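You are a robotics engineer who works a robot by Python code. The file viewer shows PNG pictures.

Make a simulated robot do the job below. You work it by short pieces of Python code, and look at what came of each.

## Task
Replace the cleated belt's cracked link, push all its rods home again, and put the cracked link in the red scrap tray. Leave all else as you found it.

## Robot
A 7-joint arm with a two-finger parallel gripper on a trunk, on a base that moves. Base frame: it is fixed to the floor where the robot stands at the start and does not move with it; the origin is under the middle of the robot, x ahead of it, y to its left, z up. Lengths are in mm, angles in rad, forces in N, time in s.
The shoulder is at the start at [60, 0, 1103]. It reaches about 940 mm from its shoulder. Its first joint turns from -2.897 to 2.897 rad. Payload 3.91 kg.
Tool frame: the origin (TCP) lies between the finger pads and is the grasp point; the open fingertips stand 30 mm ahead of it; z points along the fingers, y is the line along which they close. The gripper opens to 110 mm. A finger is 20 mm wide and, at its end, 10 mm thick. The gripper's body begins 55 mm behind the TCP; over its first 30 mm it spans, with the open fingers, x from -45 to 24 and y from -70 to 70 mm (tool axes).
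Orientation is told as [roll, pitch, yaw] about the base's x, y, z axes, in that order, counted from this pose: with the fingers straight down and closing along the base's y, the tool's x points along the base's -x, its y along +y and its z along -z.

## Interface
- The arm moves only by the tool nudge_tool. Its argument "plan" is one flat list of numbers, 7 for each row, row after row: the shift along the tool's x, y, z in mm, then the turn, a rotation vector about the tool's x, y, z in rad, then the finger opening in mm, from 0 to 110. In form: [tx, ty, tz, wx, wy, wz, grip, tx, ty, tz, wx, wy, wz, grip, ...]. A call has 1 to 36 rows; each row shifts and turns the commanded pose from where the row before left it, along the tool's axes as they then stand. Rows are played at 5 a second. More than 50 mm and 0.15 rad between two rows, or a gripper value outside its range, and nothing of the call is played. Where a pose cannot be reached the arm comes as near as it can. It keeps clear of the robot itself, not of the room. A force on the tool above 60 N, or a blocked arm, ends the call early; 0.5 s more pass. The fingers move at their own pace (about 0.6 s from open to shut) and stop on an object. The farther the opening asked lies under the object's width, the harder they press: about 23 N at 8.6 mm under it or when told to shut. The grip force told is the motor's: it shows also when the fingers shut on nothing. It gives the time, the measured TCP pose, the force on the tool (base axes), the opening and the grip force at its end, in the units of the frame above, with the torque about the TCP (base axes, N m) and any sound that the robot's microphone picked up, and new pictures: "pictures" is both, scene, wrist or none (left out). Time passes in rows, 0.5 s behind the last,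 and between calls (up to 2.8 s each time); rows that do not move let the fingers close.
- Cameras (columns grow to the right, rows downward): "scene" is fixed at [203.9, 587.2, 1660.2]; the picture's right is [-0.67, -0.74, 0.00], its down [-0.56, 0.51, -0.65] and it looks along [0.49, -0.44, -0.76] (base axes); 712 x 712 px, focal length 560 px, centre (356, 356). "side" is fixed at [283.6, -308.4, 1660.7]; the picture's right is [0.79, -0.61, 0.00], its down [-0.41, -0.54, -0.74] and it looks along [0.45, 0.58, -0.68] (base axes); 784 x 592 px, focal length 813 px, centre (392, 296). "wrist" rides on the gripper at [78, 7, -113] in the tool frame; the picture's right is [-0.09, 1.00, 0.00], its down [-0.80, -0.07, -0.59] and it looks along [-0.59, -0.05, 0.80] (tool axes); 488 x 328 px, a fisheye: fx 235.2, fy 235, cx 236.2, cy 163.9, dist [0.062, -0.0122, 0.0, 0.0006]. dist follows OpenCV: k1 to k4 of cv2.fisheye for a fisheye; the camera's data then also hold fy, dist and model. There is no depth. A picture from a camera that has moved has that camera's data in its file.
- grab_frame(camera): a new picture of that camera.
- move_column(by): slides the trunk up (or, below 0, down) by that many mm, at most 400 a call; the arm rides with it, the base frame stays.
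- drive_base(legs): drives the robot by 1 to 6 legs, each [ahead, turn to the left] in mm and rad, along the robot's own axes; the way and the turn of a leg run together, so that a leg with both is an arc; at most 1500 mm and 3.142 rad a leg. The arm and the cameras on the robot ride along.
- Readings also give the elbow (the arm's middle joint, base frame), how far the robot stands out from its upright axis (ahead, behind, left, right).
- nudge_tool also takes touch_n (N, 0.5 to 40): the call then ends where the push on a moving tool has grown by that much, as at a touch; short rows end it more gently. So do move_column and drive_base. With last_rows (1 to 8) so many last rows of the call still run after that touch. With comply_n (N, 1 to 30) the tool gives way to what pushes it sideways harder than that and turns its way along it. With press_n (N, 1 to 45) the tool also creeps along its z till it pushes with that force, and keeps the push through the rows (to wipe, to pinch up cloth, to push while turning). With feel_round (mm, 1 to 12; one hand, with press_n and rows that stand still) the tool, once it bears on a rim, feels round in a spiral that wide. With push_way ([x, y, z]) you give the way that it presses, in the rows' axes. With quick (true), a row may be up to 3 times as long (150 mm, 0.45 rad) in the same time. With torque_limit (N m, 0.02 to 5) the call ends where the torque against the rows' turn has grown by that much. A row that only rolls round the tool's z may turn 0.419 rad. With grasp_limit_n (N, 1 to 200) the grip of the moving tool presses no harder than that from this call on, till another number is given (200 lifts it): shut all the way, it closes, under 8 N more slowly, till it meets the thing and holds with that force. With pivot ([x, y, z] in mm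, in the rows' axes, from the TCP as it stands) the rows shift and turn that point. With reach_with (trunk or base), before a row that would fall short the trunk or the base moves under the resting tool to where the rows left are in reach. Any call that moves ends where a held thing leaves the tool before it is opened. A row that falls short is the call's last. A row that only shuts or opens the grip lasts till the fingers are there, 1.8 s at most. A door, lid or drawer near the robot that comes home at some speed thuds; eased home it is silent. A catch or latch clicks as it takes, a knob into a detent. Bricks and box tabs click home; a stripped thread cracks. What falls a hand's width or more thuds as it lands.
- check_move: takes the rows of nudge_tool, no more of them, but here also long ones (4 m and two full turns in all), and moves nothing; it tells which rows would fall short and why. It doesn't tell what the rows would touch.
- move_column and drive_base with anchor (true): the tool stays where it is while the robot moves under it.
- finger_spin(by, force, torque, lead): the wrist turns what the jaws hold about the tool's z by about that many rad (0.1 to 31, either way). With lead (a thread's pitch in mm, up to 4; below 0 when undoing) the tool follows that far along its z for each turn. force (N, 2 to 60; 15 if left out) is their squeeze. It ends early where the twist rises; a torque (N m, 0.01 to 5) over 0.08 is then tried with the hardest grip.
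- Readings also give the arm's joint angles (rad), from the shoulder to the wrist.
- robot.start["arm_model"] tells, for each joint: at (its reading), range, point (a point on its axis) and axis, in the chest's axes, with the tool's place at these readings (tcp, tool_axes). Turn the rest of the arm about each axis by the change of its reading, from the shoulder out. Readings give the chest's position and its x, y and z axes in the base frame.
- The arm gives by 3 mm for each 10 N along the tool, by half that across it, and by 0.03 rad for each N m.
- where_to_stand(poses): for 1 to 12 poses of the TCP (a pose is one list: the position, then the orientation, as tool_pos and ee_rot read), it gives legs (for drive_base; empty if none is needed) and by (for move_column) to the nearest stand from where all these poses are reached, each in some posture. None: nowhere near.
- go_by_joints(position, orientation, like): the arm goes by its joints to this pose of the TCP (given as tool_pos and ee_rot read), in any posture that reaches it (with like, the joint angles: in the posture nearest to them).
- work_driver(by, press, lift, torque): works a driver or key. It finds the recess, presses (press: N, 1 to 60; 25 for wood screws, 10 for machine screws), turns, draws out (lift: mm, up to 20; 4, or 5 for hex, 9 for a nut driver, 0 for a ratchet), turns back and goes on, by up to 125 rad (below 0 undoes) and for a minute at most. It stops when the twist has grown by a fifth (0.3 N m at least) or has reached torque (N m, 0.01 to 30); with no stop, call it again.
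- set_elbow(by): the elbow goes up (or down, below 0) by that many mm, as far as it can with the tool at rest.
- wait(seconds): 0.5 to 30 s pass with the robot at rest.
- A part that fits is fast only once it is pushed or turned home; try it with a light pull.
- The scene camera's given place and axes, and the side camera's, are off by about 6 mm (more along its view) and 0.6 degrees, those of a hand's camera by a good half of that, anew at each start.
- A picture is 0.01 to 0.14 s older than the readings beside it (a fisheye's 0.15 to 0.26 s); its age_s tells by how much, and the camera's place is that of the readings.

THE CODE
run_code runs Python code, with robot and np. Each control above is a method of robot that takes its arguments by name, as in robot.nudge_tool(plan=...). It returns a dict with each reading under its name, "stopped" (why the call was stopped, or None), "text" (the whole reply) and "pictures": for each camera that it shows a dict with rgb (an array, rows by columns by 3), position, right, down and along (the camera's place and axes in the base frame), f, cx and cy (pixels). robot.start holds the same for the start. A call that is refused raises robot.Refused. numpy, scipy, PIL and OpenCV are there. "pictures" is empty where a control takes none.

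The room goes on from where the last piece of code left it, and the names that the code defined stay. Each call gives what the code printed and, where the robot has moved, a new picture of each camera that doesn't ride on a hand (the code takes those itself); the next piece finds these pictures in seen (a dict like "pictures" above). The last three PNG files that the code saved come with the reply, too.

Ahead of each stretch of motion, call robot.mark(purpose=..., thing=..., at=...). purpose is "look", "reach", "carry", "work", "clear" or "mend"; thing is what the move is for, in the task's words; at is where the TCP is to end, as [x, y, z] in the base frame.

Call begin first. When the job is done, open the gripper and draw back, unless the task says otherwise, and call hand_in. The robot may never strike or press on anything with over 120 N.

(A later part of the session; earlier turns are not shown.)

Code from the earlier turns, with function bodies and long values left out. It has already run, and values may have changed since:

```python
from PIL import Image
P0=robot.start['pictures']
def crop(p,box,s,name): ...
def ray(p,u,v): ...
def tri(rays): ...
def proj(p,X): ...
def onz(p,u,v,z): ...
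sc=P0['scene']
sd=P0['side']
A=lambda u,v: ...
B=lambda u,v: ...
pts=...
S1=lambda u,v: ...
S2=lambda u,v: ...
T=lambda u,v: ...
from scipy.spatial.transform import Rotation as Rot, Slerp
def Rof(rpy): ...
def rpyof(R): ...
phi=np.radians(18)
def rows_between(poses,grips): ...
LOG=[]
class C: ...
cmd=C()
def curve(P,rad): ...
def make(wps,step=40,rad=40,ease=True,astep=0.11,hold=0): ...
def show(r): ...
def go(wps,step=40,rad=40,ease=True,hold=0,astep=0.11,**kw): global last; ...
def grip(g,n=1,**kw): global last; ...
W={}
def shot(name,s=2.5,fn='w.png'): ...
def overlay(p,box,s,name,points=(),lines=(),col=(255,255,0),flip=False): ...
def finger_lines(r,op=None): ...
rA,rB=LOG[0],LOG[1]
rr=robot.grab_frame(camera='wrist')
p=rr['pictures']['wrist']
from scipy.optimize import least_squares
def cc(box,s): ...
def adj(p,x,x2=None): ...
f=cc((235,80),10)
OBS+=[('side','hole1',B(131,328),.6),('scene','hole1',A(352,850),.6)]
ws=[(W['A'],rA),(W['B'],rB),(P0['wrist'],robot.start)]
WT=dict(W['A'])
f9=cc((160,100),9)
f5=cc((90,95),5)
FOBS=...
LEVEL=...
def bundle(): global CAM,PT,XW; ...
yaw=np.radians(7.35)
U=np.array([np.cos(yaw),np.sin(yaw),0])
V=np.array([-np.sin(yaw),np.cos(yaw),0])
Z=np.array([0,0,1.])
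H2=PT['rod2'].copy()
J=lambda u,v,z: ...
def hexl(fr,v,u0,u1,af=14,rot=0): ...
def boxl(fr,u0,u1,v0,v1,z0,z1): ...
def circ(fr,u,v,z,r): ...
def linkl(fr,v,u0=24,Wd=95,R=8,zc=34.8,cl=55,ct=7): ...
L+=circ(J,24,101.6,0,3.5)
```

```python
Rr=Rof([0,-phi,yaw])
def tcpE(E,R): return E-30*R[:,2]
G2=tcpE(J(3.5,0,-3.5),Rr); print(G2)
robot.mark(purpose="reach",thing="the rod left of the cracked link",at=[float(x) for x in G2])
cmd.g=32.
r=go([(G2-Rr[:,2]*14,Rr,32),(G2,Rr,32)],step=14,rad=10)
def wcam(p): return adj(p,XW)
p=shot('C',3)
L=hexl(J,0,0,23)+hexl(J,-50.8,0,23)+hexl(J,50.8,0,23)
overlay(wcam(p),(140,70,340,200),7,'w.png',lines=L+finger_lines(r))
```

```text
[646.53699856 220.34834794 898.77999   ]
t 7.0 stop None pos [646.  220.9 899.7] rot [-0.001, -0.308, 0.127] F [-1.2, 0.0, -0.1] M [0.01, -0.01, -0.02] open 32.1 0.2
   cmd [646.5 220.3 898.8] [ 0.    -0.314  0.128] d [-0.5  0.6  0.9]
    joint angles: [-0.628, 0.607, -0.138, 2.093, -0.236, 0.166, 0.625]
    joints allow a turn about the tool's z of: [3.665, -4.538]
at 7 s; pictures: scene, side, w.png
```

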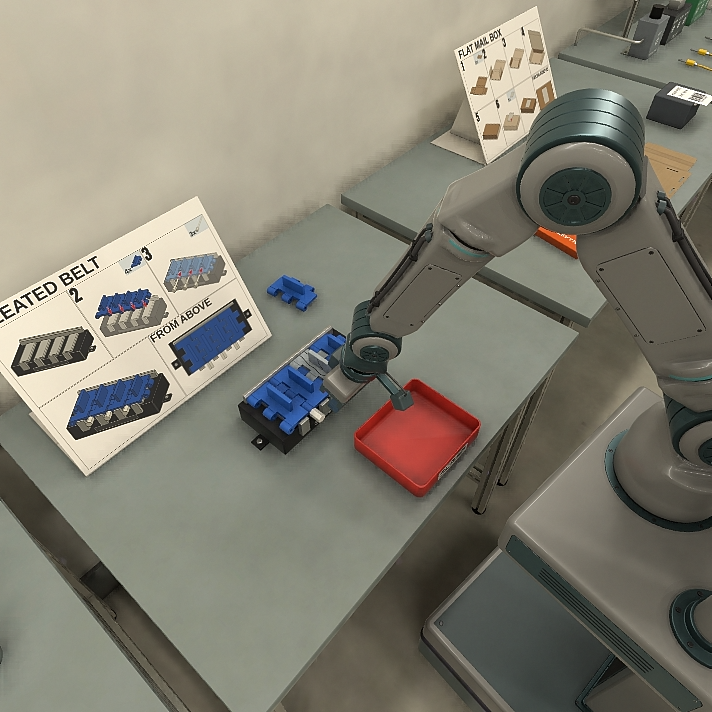

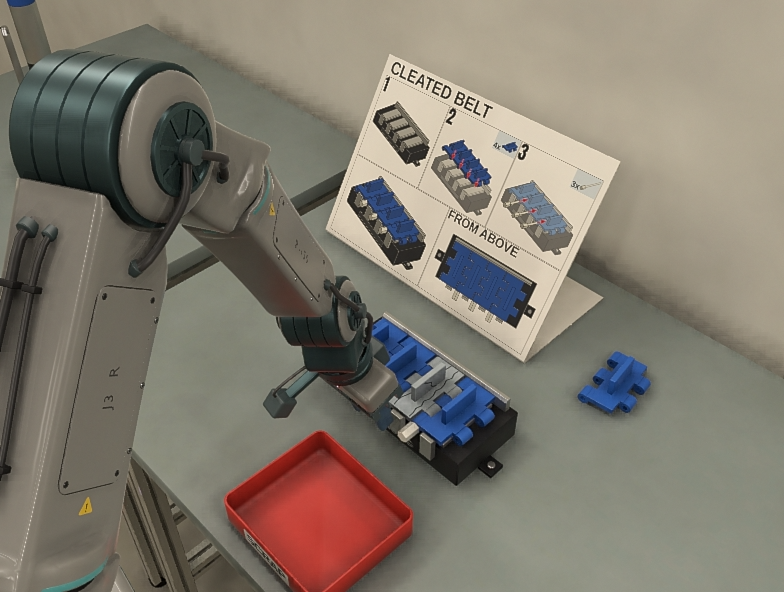

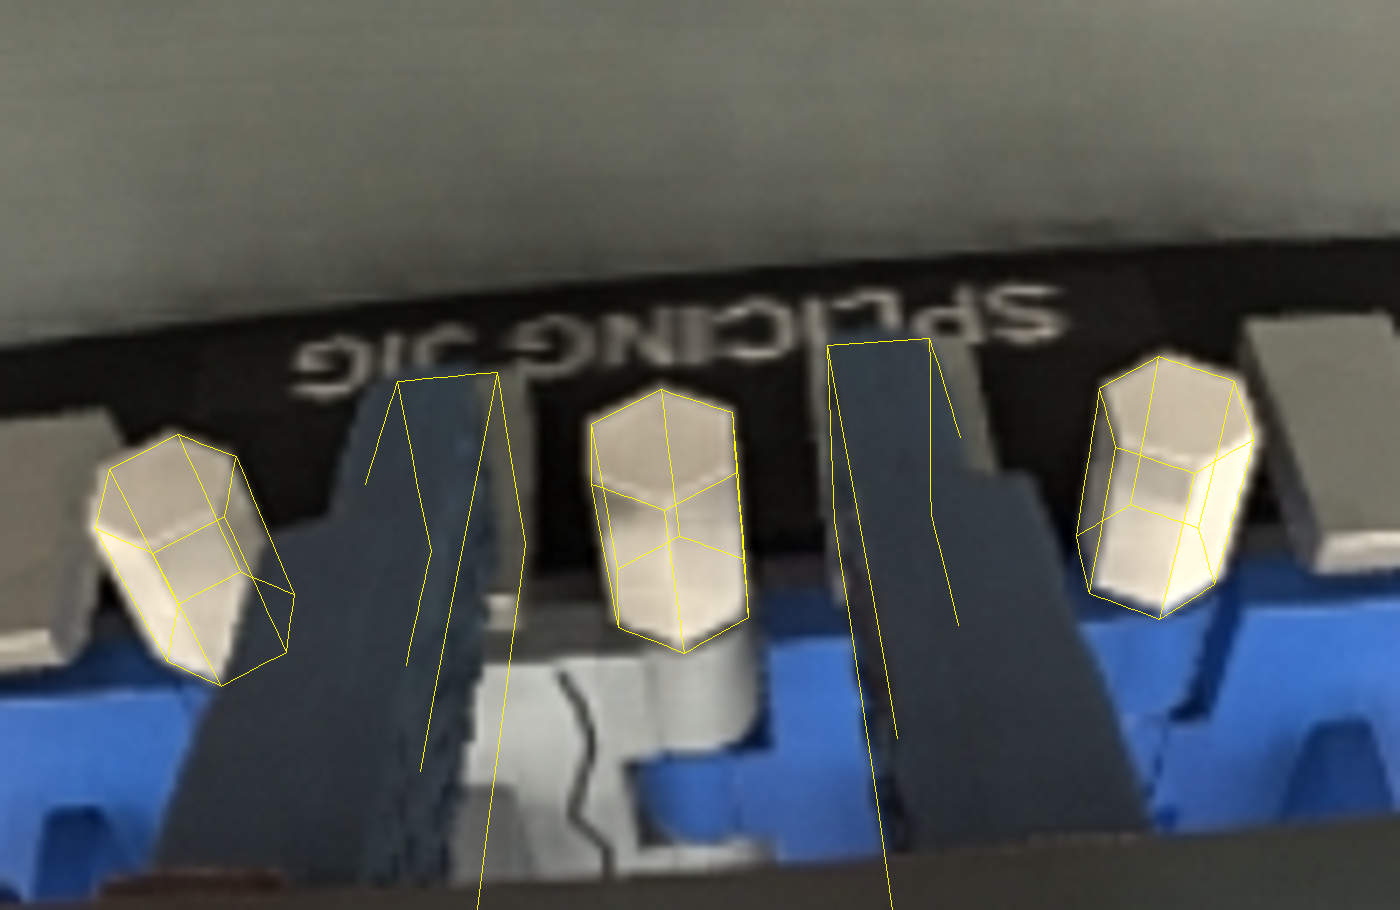

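```python
G2=G2+0.6*V
rows=rows_between([(cmd.p,cmd.R),(G2,Rr)],[0])+[0,0,0,0,0,0,0]*3
r=robot.nudge_tool(plan=rows);cmd.p=G2.copy();cmd.g=0;LOG.append(r);show(r)
p=shot('D',3)
overlay(wcam(p),(140,70,340,200),7,'w.png',lines=L)
```

```text
t 8.1 stop None pos [646.  221.1 899.5] rot [-0.001, -0.308, 0.127] F [-0.1, 0.7, -0.9] M [-0.02, -0.01, 0.0] open 14.4 23.1
   cmd [646.5 220.9 898.8] [ 0.    -0.314  0.128] d [-0.5  0.2  0.7]
    mean force: [-0.01, 0.3, 0.27]
    joint angles: [-0.628, 0.607, -0.138, 2.093, -0.236, 0.166, 0.625]
    joints allow a turn about the tool's z of: [3.665, -4.538]
at 8 s; pictures: scene, side, w.png
```

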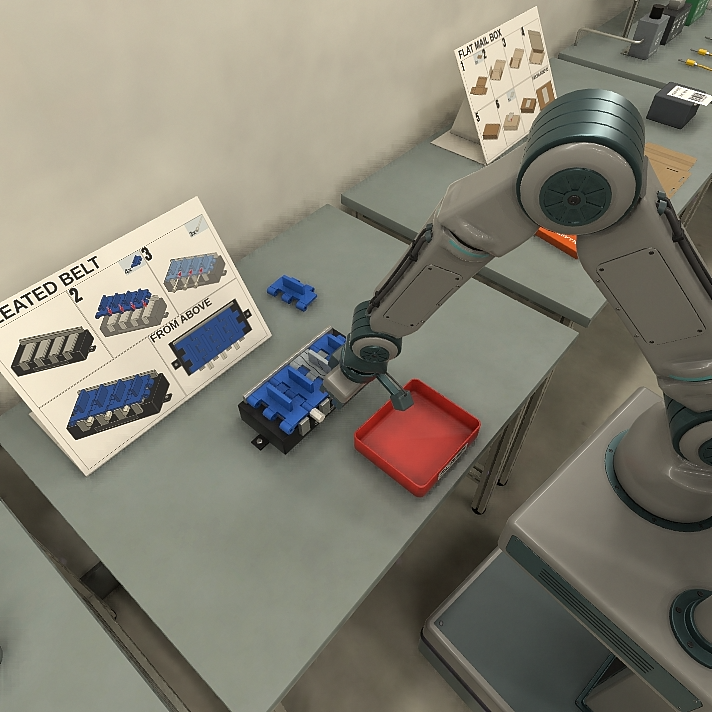

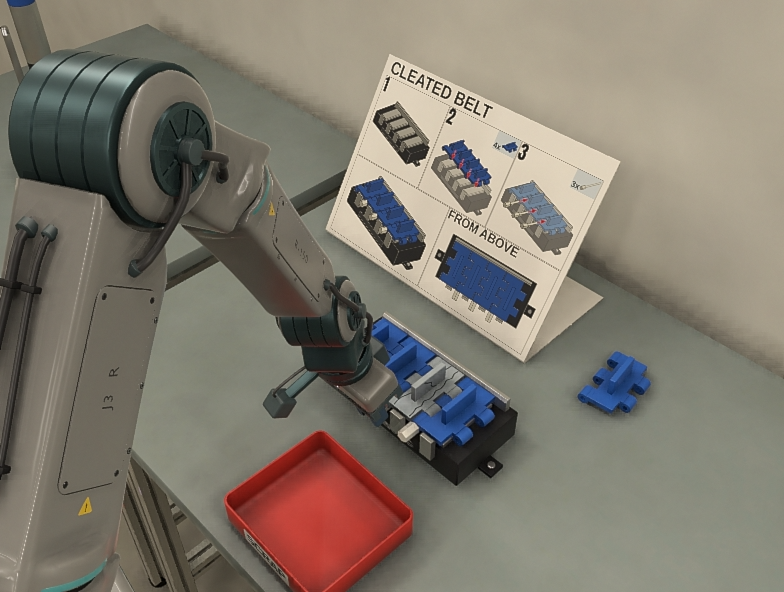

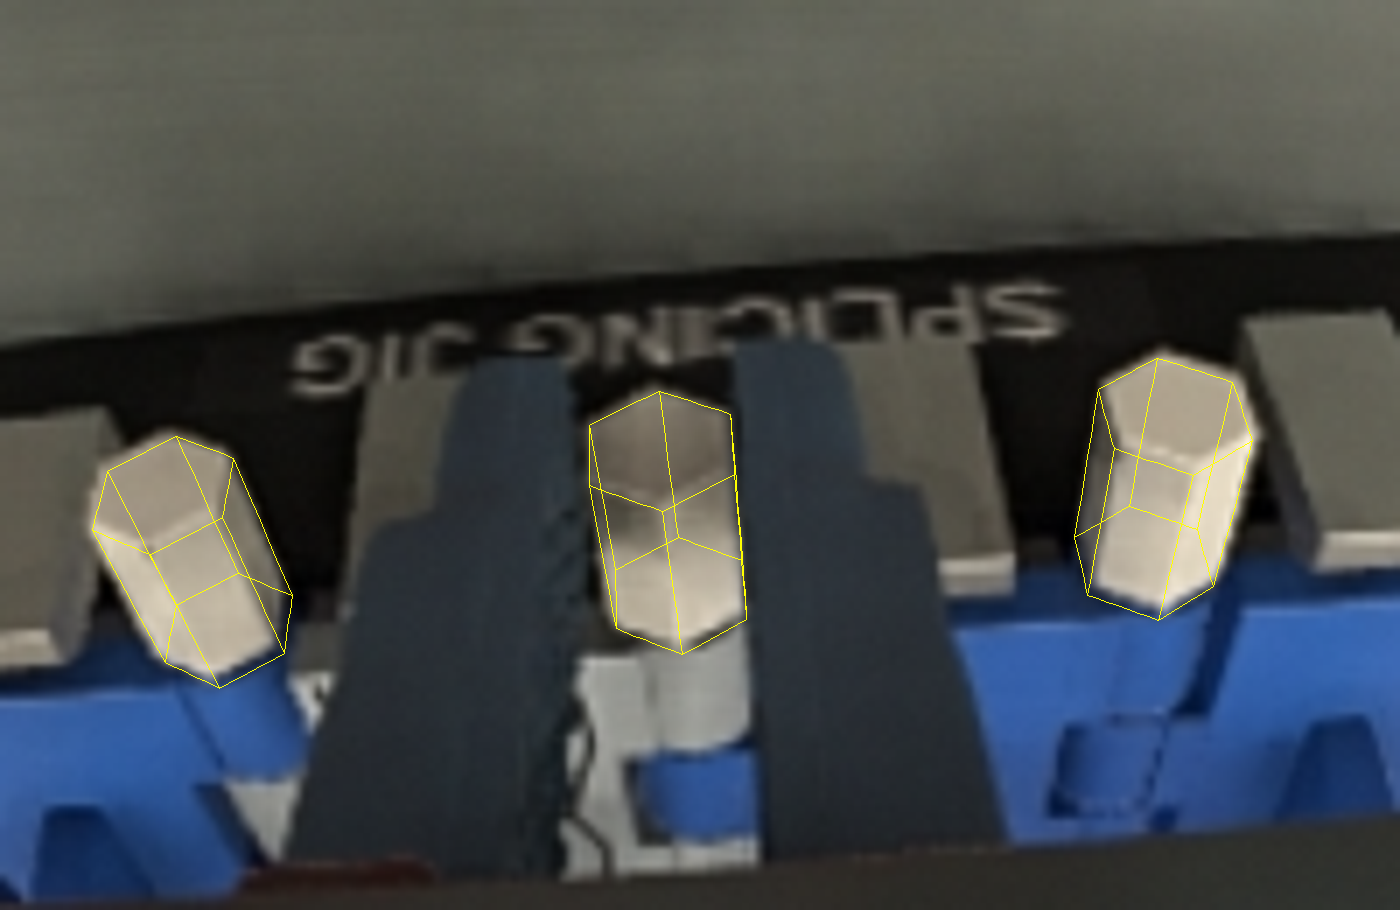

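```python
robot.mark(purpose="work",thing="pull out the rod left of the cracked link",at=[float(x) for x in G2-112*U])
r=go([(G2-20*U,Rr,0)],step=4,ease=False,touch_n=28)
p=shot('E',3)
overlay(wcam(p),(140,70,340,200),7,'w.png',lines=hexl(J,0,-20,3)+hexl(J,-50.8,0,23)+hexl(J,50.8,0,23))
```

```text
t 9.7 stop None pos [626.6 220.  899.9] rot [-0.001, -0.308, 0.127] F [0.1, 0.5, 0.7] M [0.04, -0.03, 0.01] open 14.3 23.1
   cmd [626.6 218.4 898.8] [ 0.    -0.314  0.128] d [-0.   1.6  1.1]
    joint angles: [-0.679, 0.586, -0.171, 2.15, -0.232, 0.131, 0.648]
    joints allow a turn about the tool's z of: [3.84, -4.712]
at 10 s; pictures: scene, side, w.png
```

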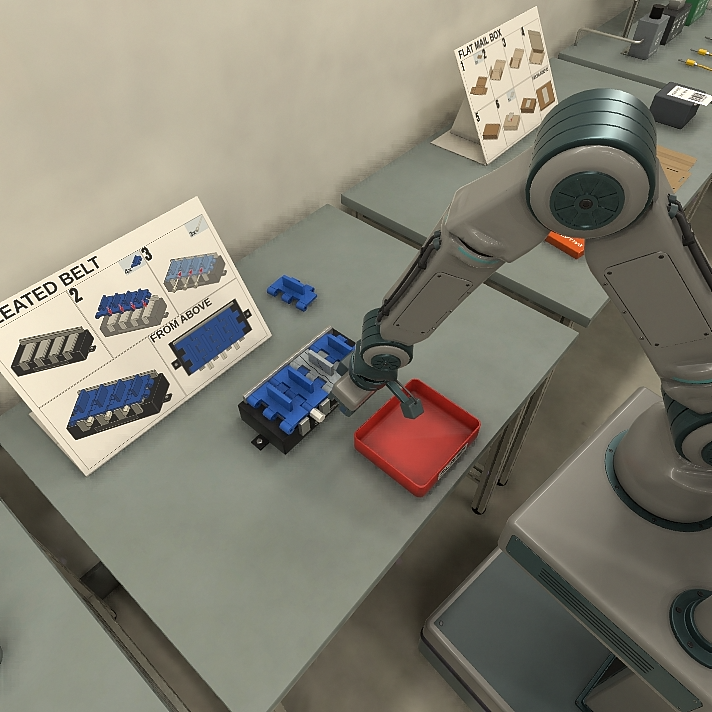

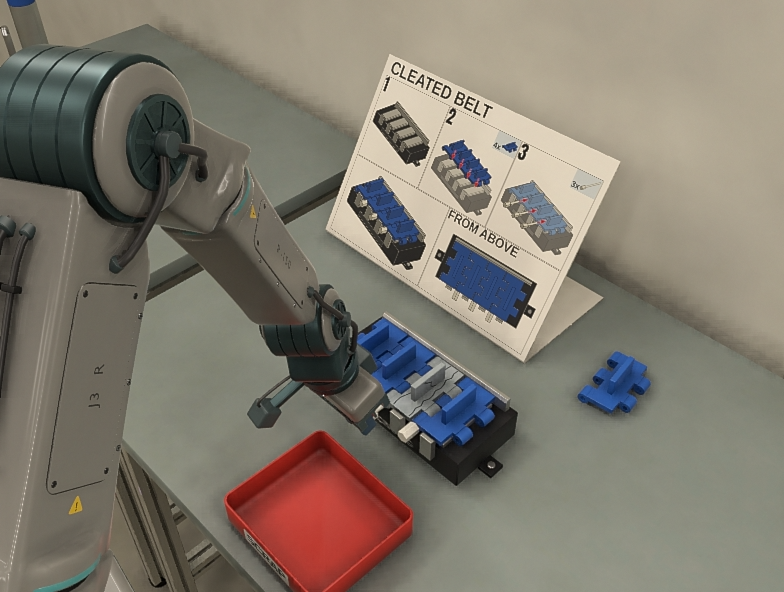

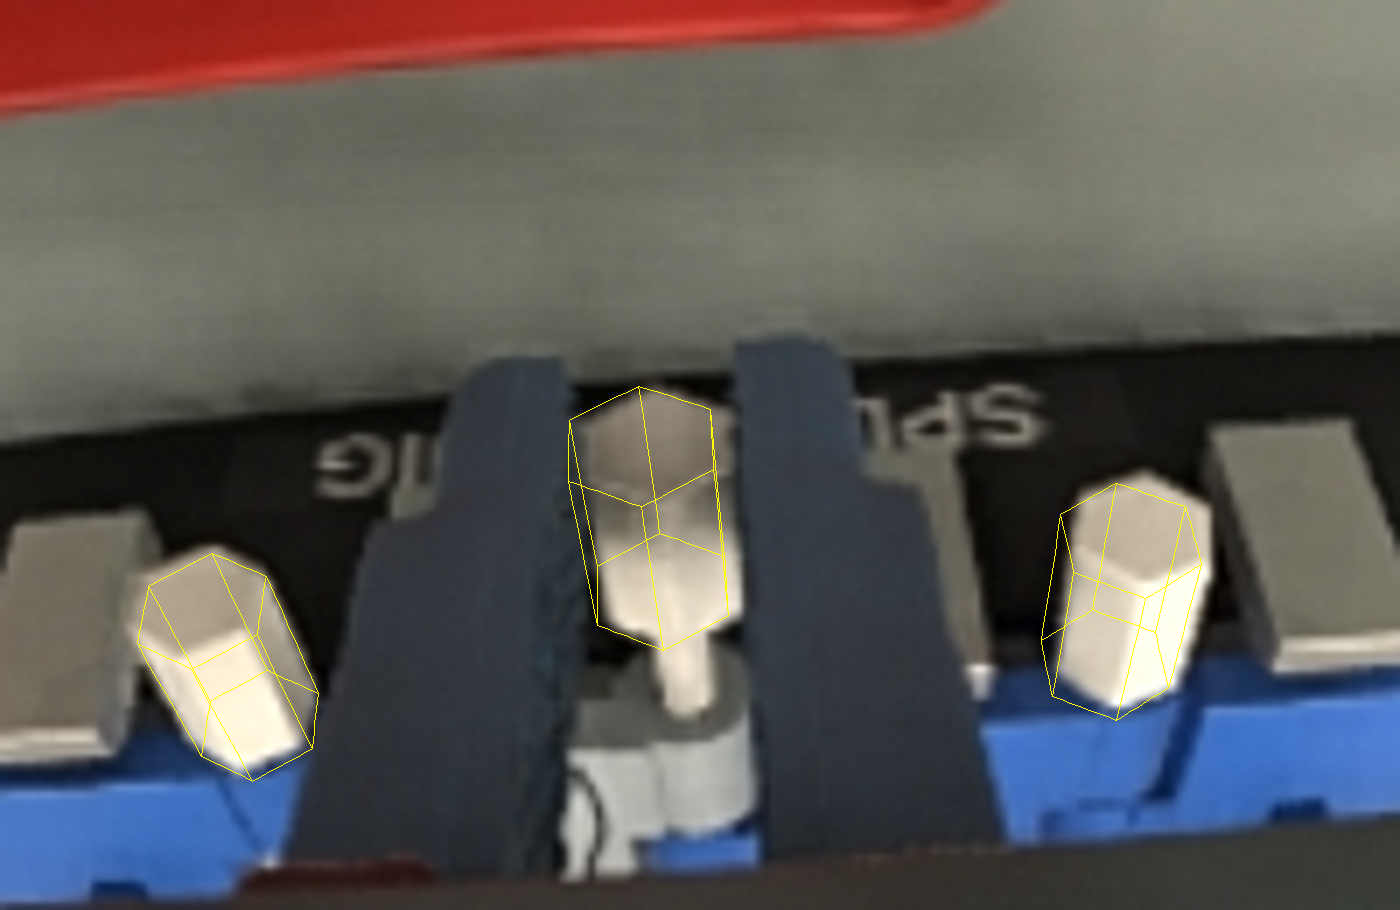

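```python
off=-1.2*V-0.3*Z
r=go([(G2-32*U+off,Rr,0),(G2-80*U+off,Rr,0)],step=10,rad=5)
p=shot('F',3)
overlay(wcam(p),(140,70,340,200),7,'w.png',lines=hexl(J,0,-80,-57)+hexl(J,-50.8,0,23)+hexl(J,50.8,0,23)+circ(J,23,0,0,9)+circ(J,23,0,0,3.5))
```

```text
t 11.8 stop None pos [567.4 210.3 897.3] rot [0.0, -0.308, 0.127] F [-0.5, -0.3, -0.1] M [0.01, 0.0, -0.04] open 14.4 23.0
   cmd [567.3 209.5 898.5] [ 0.    -0.314  0.128] d [ 0.1  0.8 -1.2]
    joint angles: [-0.84, 0.524, -0.276, 2.33, -0.209, 0.03, 0.698]
    joints allow a turn about the tool's z of: [3.84, -4.887]
at 12 s; pictures: scene, side, w.png
```

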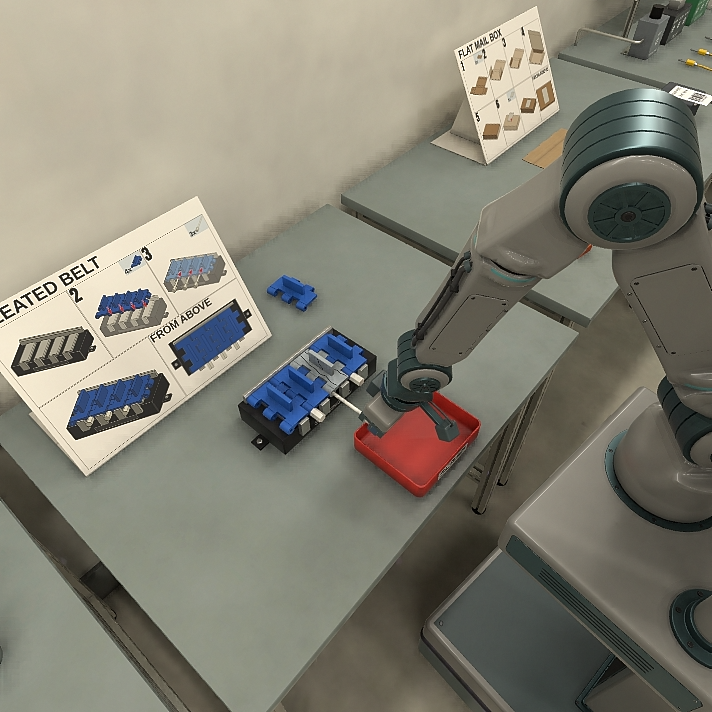

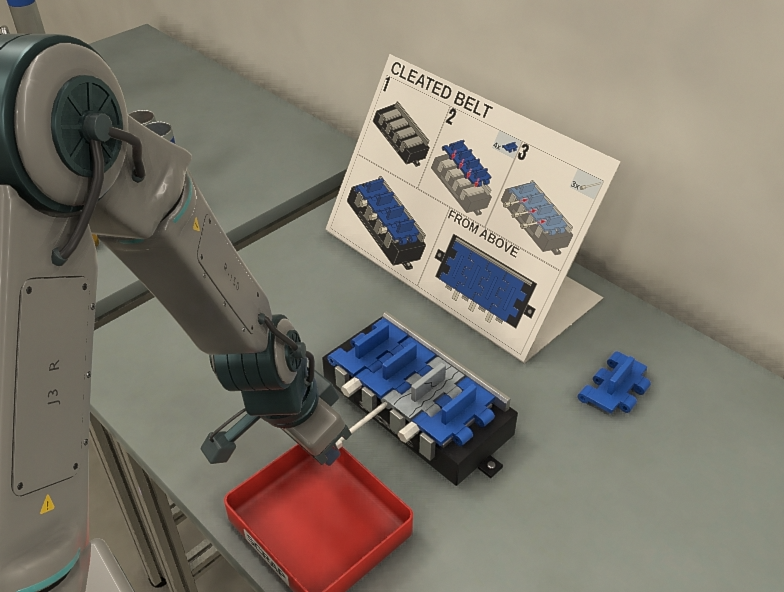

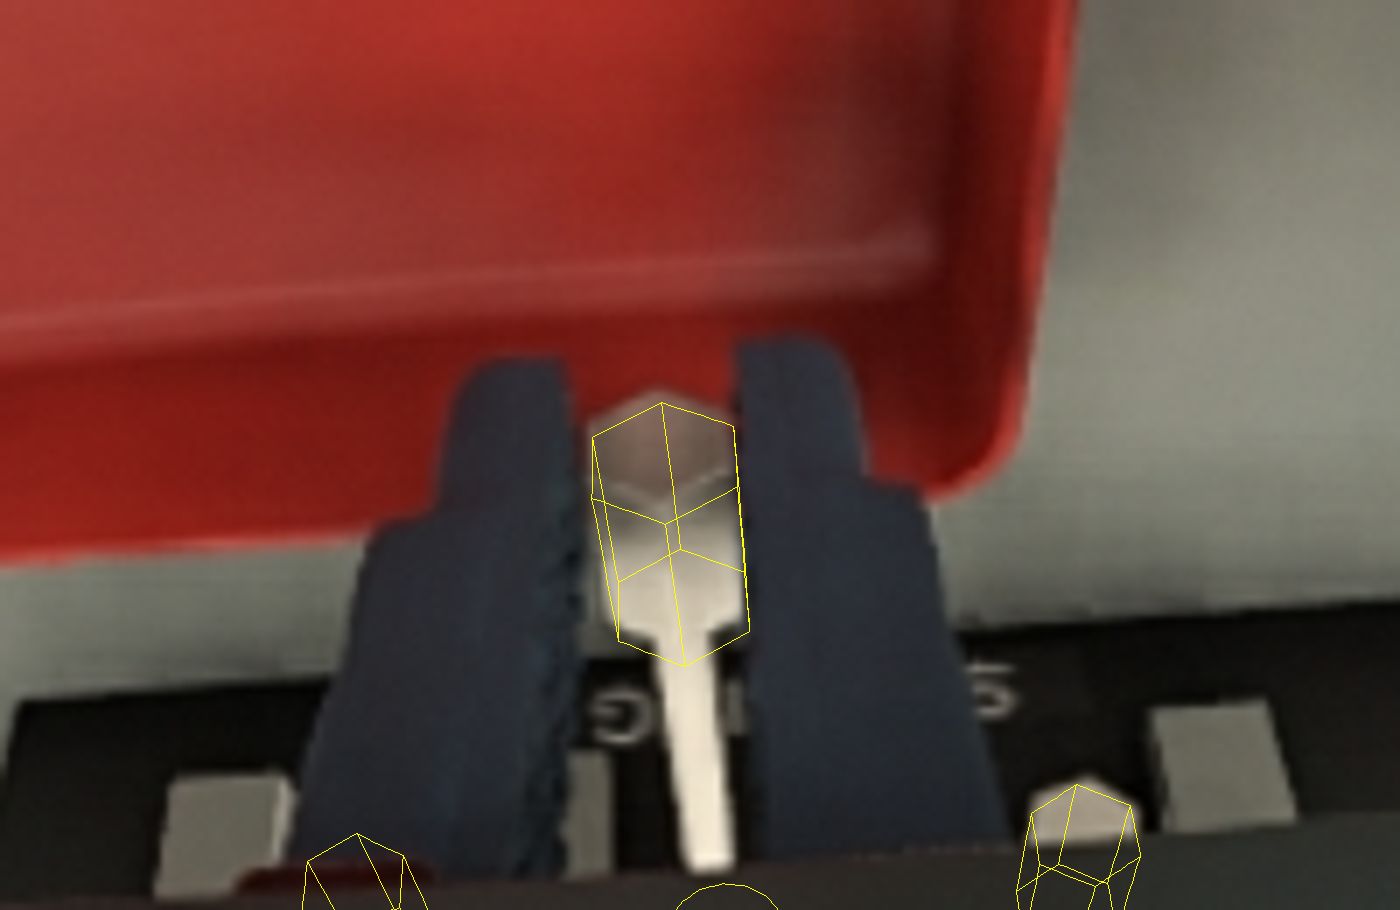

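```python
SF=dict(seen); rF=r
off=-1.0*V+1.0*Z
r=go([(G2-110*U+off,Rr,0)],step=10,rad=5)
p=shot('G',3); rG=r
def fixed():
    a=robot.grab_frame(camera='scene')['pictures']['scene'];b=robot.grab_frame(camera='side')['pictures']['side']
    qa=dict(CAM['scene']);qa['rgb']=a['rgb'];qb=dict(CAM['side']);qb['rgb']=b['rgb'];return qa,qb
def fixedn(n=4):
    fs=[fixed() for i in range(n)];qa,qb=fs[0]
    qa['rgb']=np.mean([f[0]['rgb'] for f in fs],0).round().astype(np.uint8);qb['rgb']=np.mean([f[1]['rgb'] for f in fs],0).round().astype(np.uint8)
    return qa,qb
FG=fixedn()
L=circ(J,23,0,0,9)+[[J(-90,0,0),J(10,0,0)]]
overlay(FG[0],(305,365,395,440),12,'a.png',lines=L,points=[J(10,0,0)])
overlay(FG[1],(315,375,425,470),11,'b.png',lines=L,points=[J(10,0,0)])
```

```text
t 13.2 stop None pos [537.5 204.7 898.7] rot [-0.001, -0.308, 0.127] F [0.3, -0.4, -0.6] M [-0.02, -0.01, 0.02] open 14.4 23.1
   cmd [537.5 205.9 899.8] [ 0.    -0.314  0.128] d [ 0.  -1.2 -1.1]
    joint angles: [-0.939, 0.496, -0.333, 2.412, -0.183, -0.01, 0.719]
    joints allow a turn about the tool's z of: [4.014, -5.061]
at 13 s; pictures: scene, side, w.png, a.png, b.png
```

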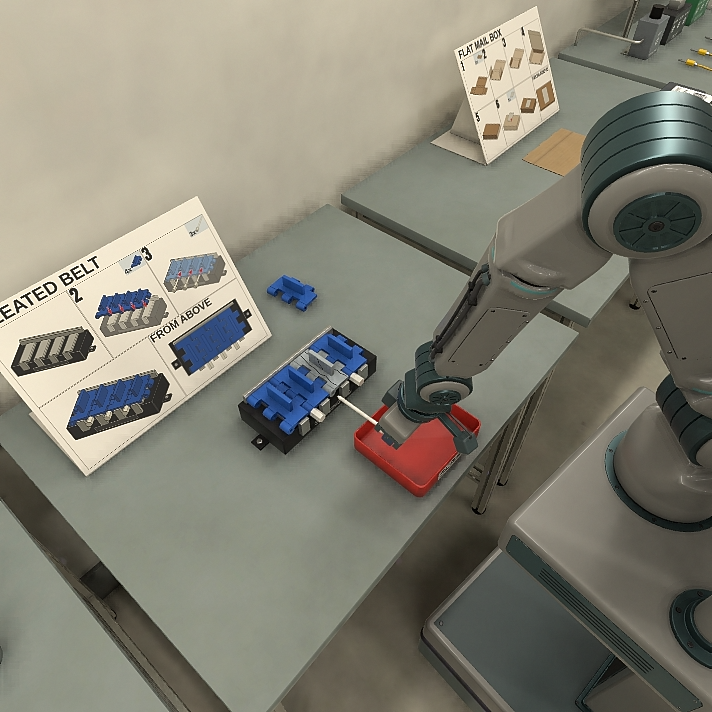

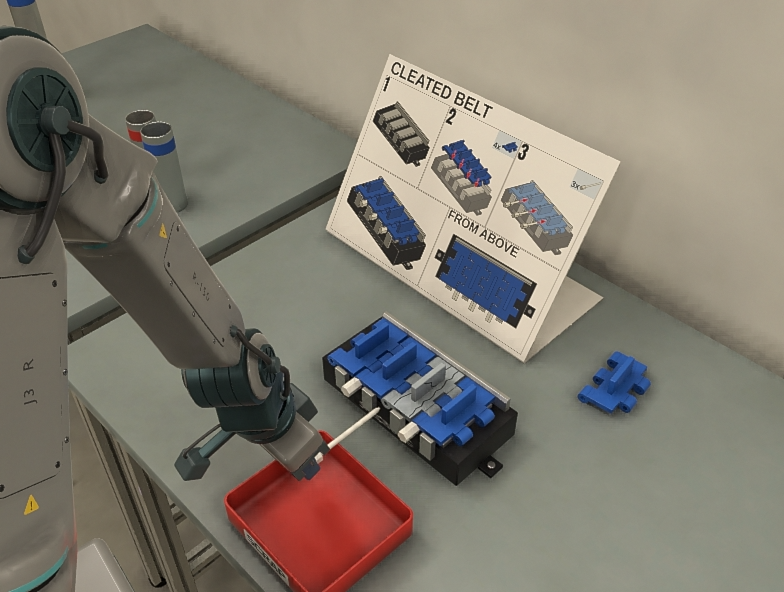

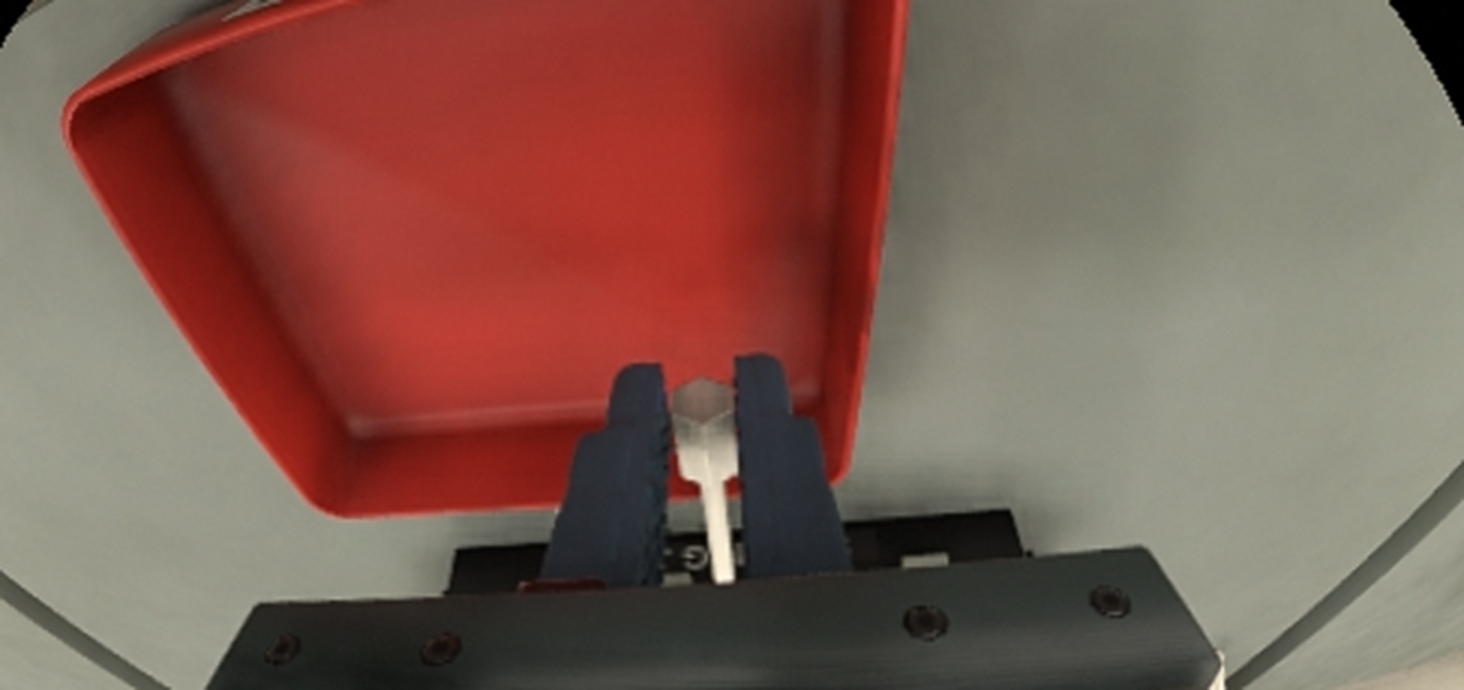

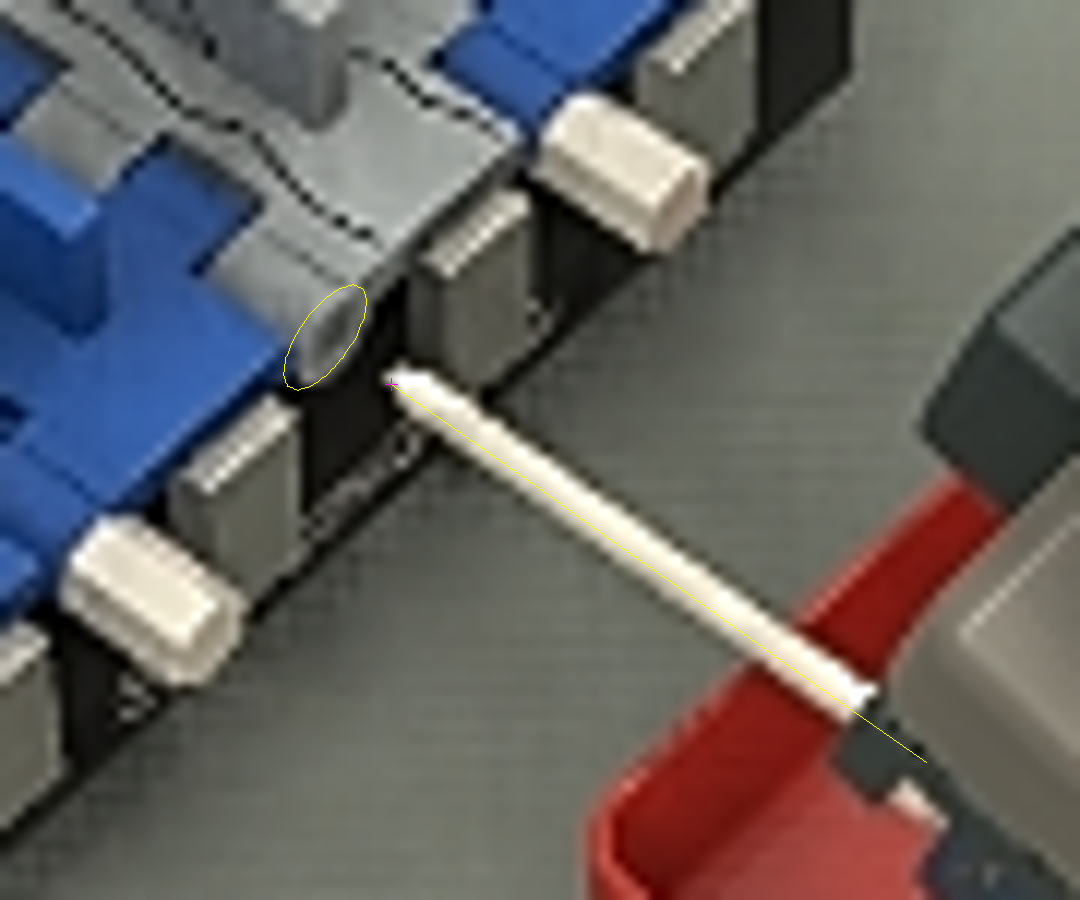

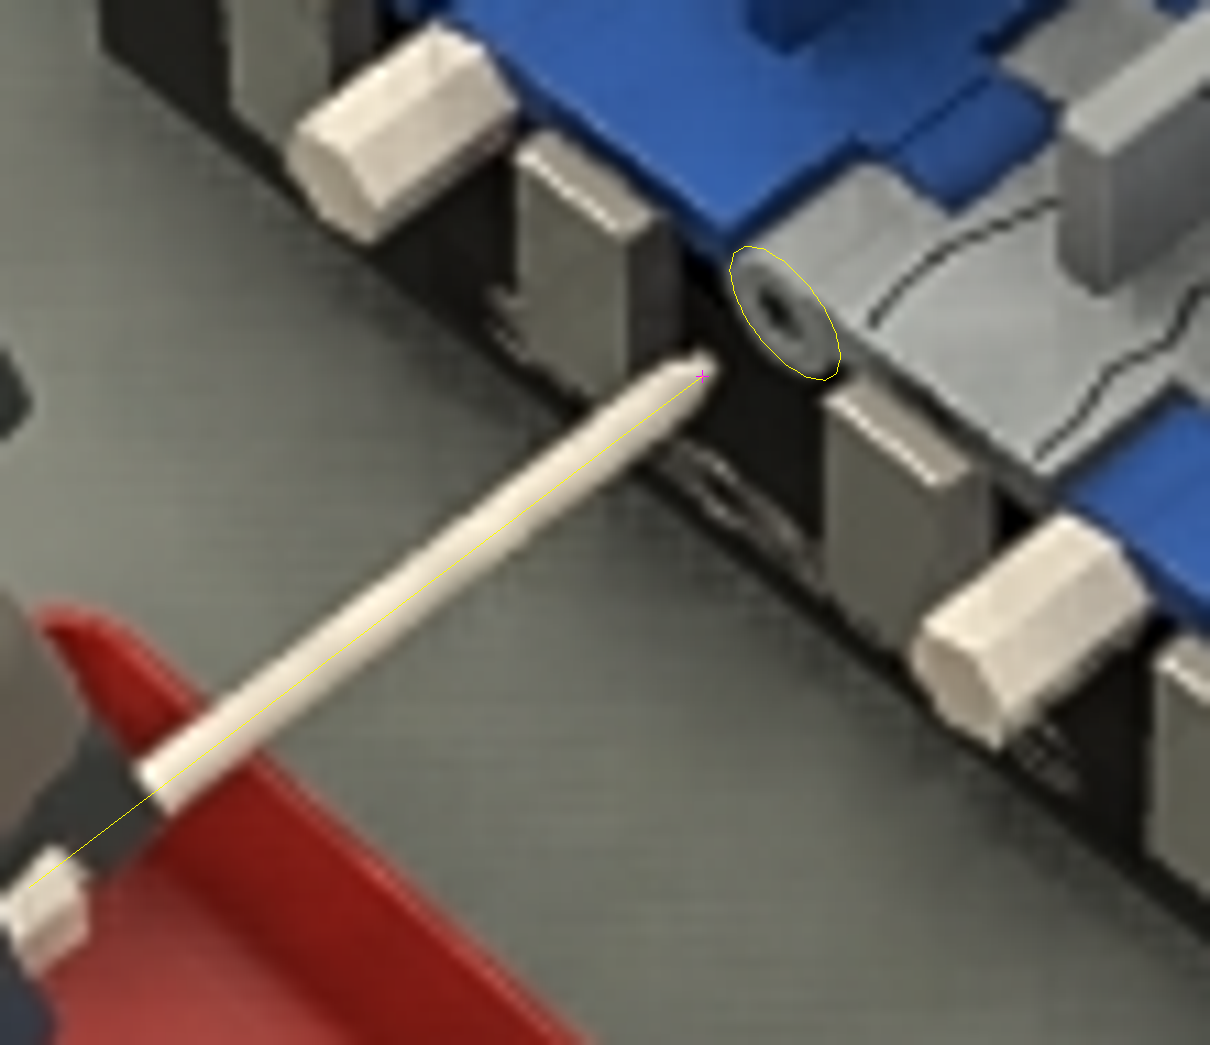

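```python
from scipy.ndimage import map_coordinates
def rodline(cams,a,b,half=6.5,verbose=True):
    # centre line of the white shaft between the 3D guesses a and b, in each camera -> 3D line
    planes=[]
    for q in cams:
        img=q['rgb'].astype(float).min(2)
        pa,pb=proj(q,a)[0],proj(q,b)[0]; d=(pb-pa)/np.linalg.norm(pb-pa); n=np.array([-d[1],d[0]])
        cs=[];ts=np.linspace(0,1,40);ss=np.linspace(-half,half,105)
        for t in ts:
            P=pa+t*(pb-pa)+ss[:,None]*n
            pr=map_coordinates(img,[P[:,1],P[:,0]],order=1); i=pr.argmax()
            l=i;thl=(pr[i]+pr[:max(i,1)].min())/2
            while l>0 and pr[l]>thl:l-=1
            rr=i;thr=(pr[i]+pr[i:].min())/2
            while rr<len(ss)-1 and pr[rr]>thr:rr+=1
            cs.append((ss[l]+ss[rr])/2)
        cs=np.array(cs);w=np.ones(len(ts),bool)
        for it in range(4):
            k=np.polyfit(ts[w],cs[w],1);e=cs-np.polyval(k,ts);w=np.abs(e)<max(.2,2*np.std(e[w]))
        if verbose: print('  fit',k.round(2),np.std(e[w]).round(2),w.sum())
        o,d1=ray(q,*(pa+k[1]*n));o,d2=ray(q,*(pb+(k[0]+k[1])*n));nn=np.cross(d1,d2);planes.append((o,nn/np.linalg.norm(nn)))
    def at(u):
        M=np.array([planes[0][1],planes[1][1],U]);X=np.linalg.solve(M,[planes[0][1]@planes[0][0],planes[1][1]@planes[1][0],U@H2+u]);return X
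    return at
jc=lambda X:np.array([(X-H2)@U,(X-H2)@V,X[2]-H2[2]]).round(2)
at=rodline(FG,J(-65,-.5,0),J(2,-.5,0));print('G',jc(at(-110)),jc(at(10)))
def wrapf(S): 
    qa=dict(CAM['scene']);qa['rgb']=S['scene']['rgb'];qb=dict(CAM['side']);qb['rgb']=S['side']['rgb'];return qa,qb
at=rodline(wrapf(SF),J(-40,0,0),J(12,0,0));print('F',jc(at(-80)),jc(at(23)))
print(jc(np.array(rG['tool_pos'])),jc(np.array(rF['tool_pos'])),jc(np.array(LOG[3]['tool_pos'])))
LAY=G2-135*U+98*V; LAY[2]=857.2; print(LAY)
robot.mark(purpose="carry",thing="the pulled rod, to the table",at=[float(x) for x in LAY])
r=go([(cmd.p-14*U+22*Z+6*V,Rr,0),(LAY+62*Z-8*V,Rr,0),(LAY+9*Z,Rr,0)],step=28,rad=35)
r=go([(LAY-3*Z,Rr,0)],step=2,ease=False,touch_n=2.5)
p=shot('H',3)
```

```text
fit [0.1  0.54] 0.06 40
  fit [-0.08 -1.  ] 0.08 37
G [-110.     -0.37    1.89] [10.   -0.45  2.51]
  fit [-0.06  0.69] 0.08 40
  fit [ 0.02 -0.03] 0.08 36
F [-80.    -0.71   1.28] [23.   -0.64  1.09]
[-115.91   -1.57   24.95] [-85.54   0.16  23.55] [-6.21  0.81 25.75]
[500.03235632 300.86759907 857.2       ]
t 15.0 stop None pos [499.6 302.1 865.9] rot [0.005, -0.314, 0.124] F [-0.6, 0.0, -0.1] M [-0.02, -0.01, -0.03] open 14.6 23.0
   cmd [500.  300.9 866.2] [ 0.    -0.314  0.128] d [-0.4  1.2 -0.3]
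    joint angles: [-1.241, 0.653, -0.38, 2.283, -0.045, 0.023, 0.878]
    joints allow a turn about the tool's z of: [3.491, -5.236]
t 16.9 stop None pos [499.1 302.4 854.5] rot [-0.001, -0.317, 0.128] F [-0.8, -0.1, 1.4] M [0.0, -0.09, -0.02] open 14.6 23.4
   cmd [500.  300.9 854.2] [ 0.    -0.314  0.128] d [-0.9  1.5  0.3]
    joint angles: [-1.241, 0.686, -0.377, 2.278, -0.038, -0.002, 0.88]
    joints allow a turn about the tool's z of: [4.887, -6.283]
at 17 s; pictures: scene, side, w.png
```

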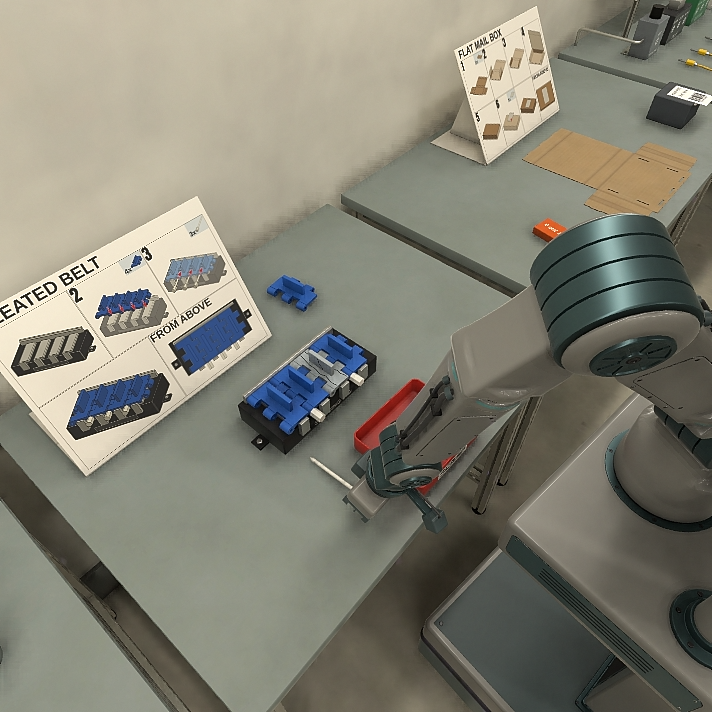

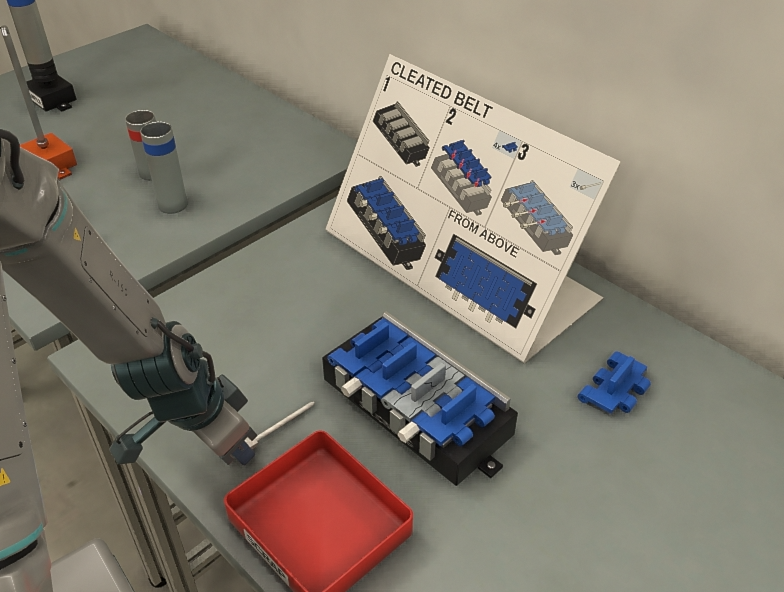

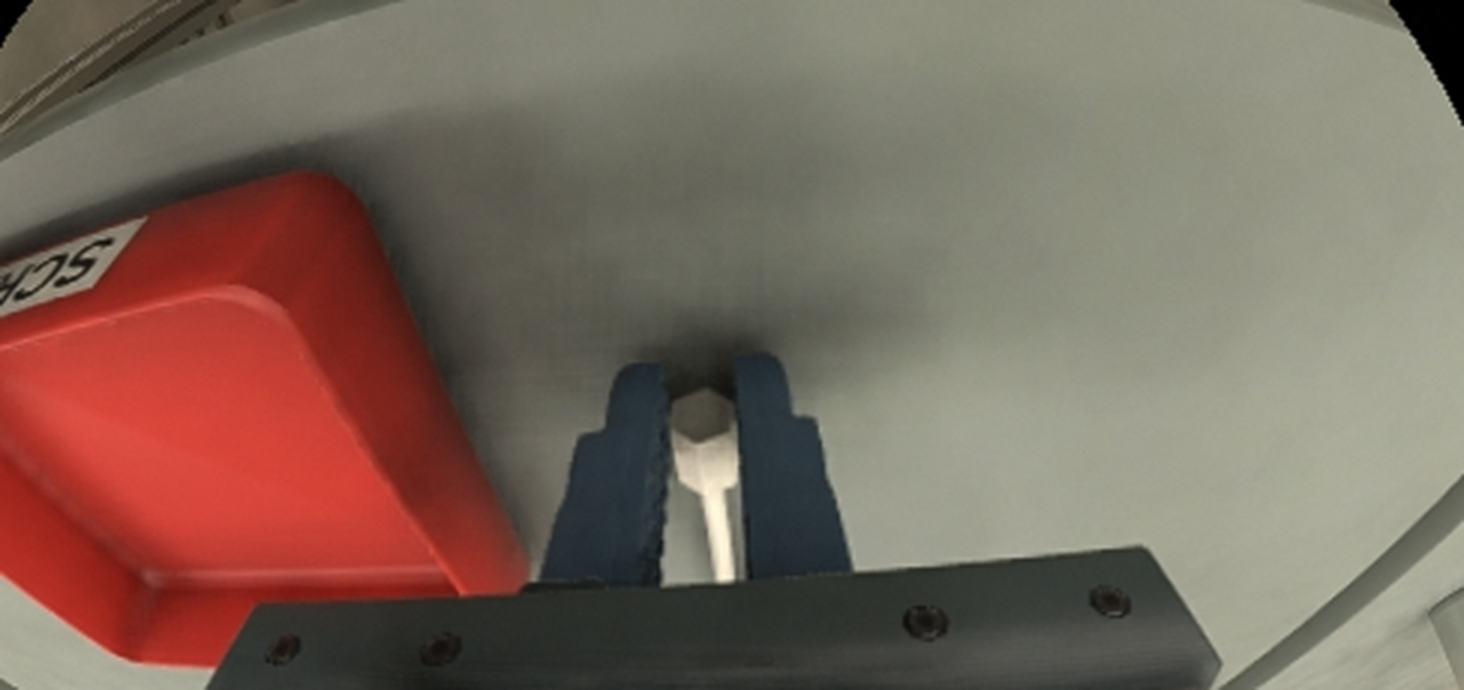

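```python
rH=r
FH=fixedn()
at=rodline(FH,J(-100,99,-41),J(-25,99,-41));print('H',jc(at(-135)),jc(at(-15)))
im=Image.new('RGB',(1400,900))
im.paste(overlay(W['G'],(200,110,270,200),10,None),(0,0));im.paste(overlay(W['H'],(200,110,270,200),10,None),(700,0));im.save('a.png')
overlay(FH[1],(215,385,335,475),10,'b.png')
```

```text
fit [-1.3  -0.35] 0.07 39
  fit [2.91 0.15] 0.09 40
H [-135.     99.39  -38.8 ] [-15.    99.09 -48.9 ]
at 17 s; pictures: a.png, b.png
```

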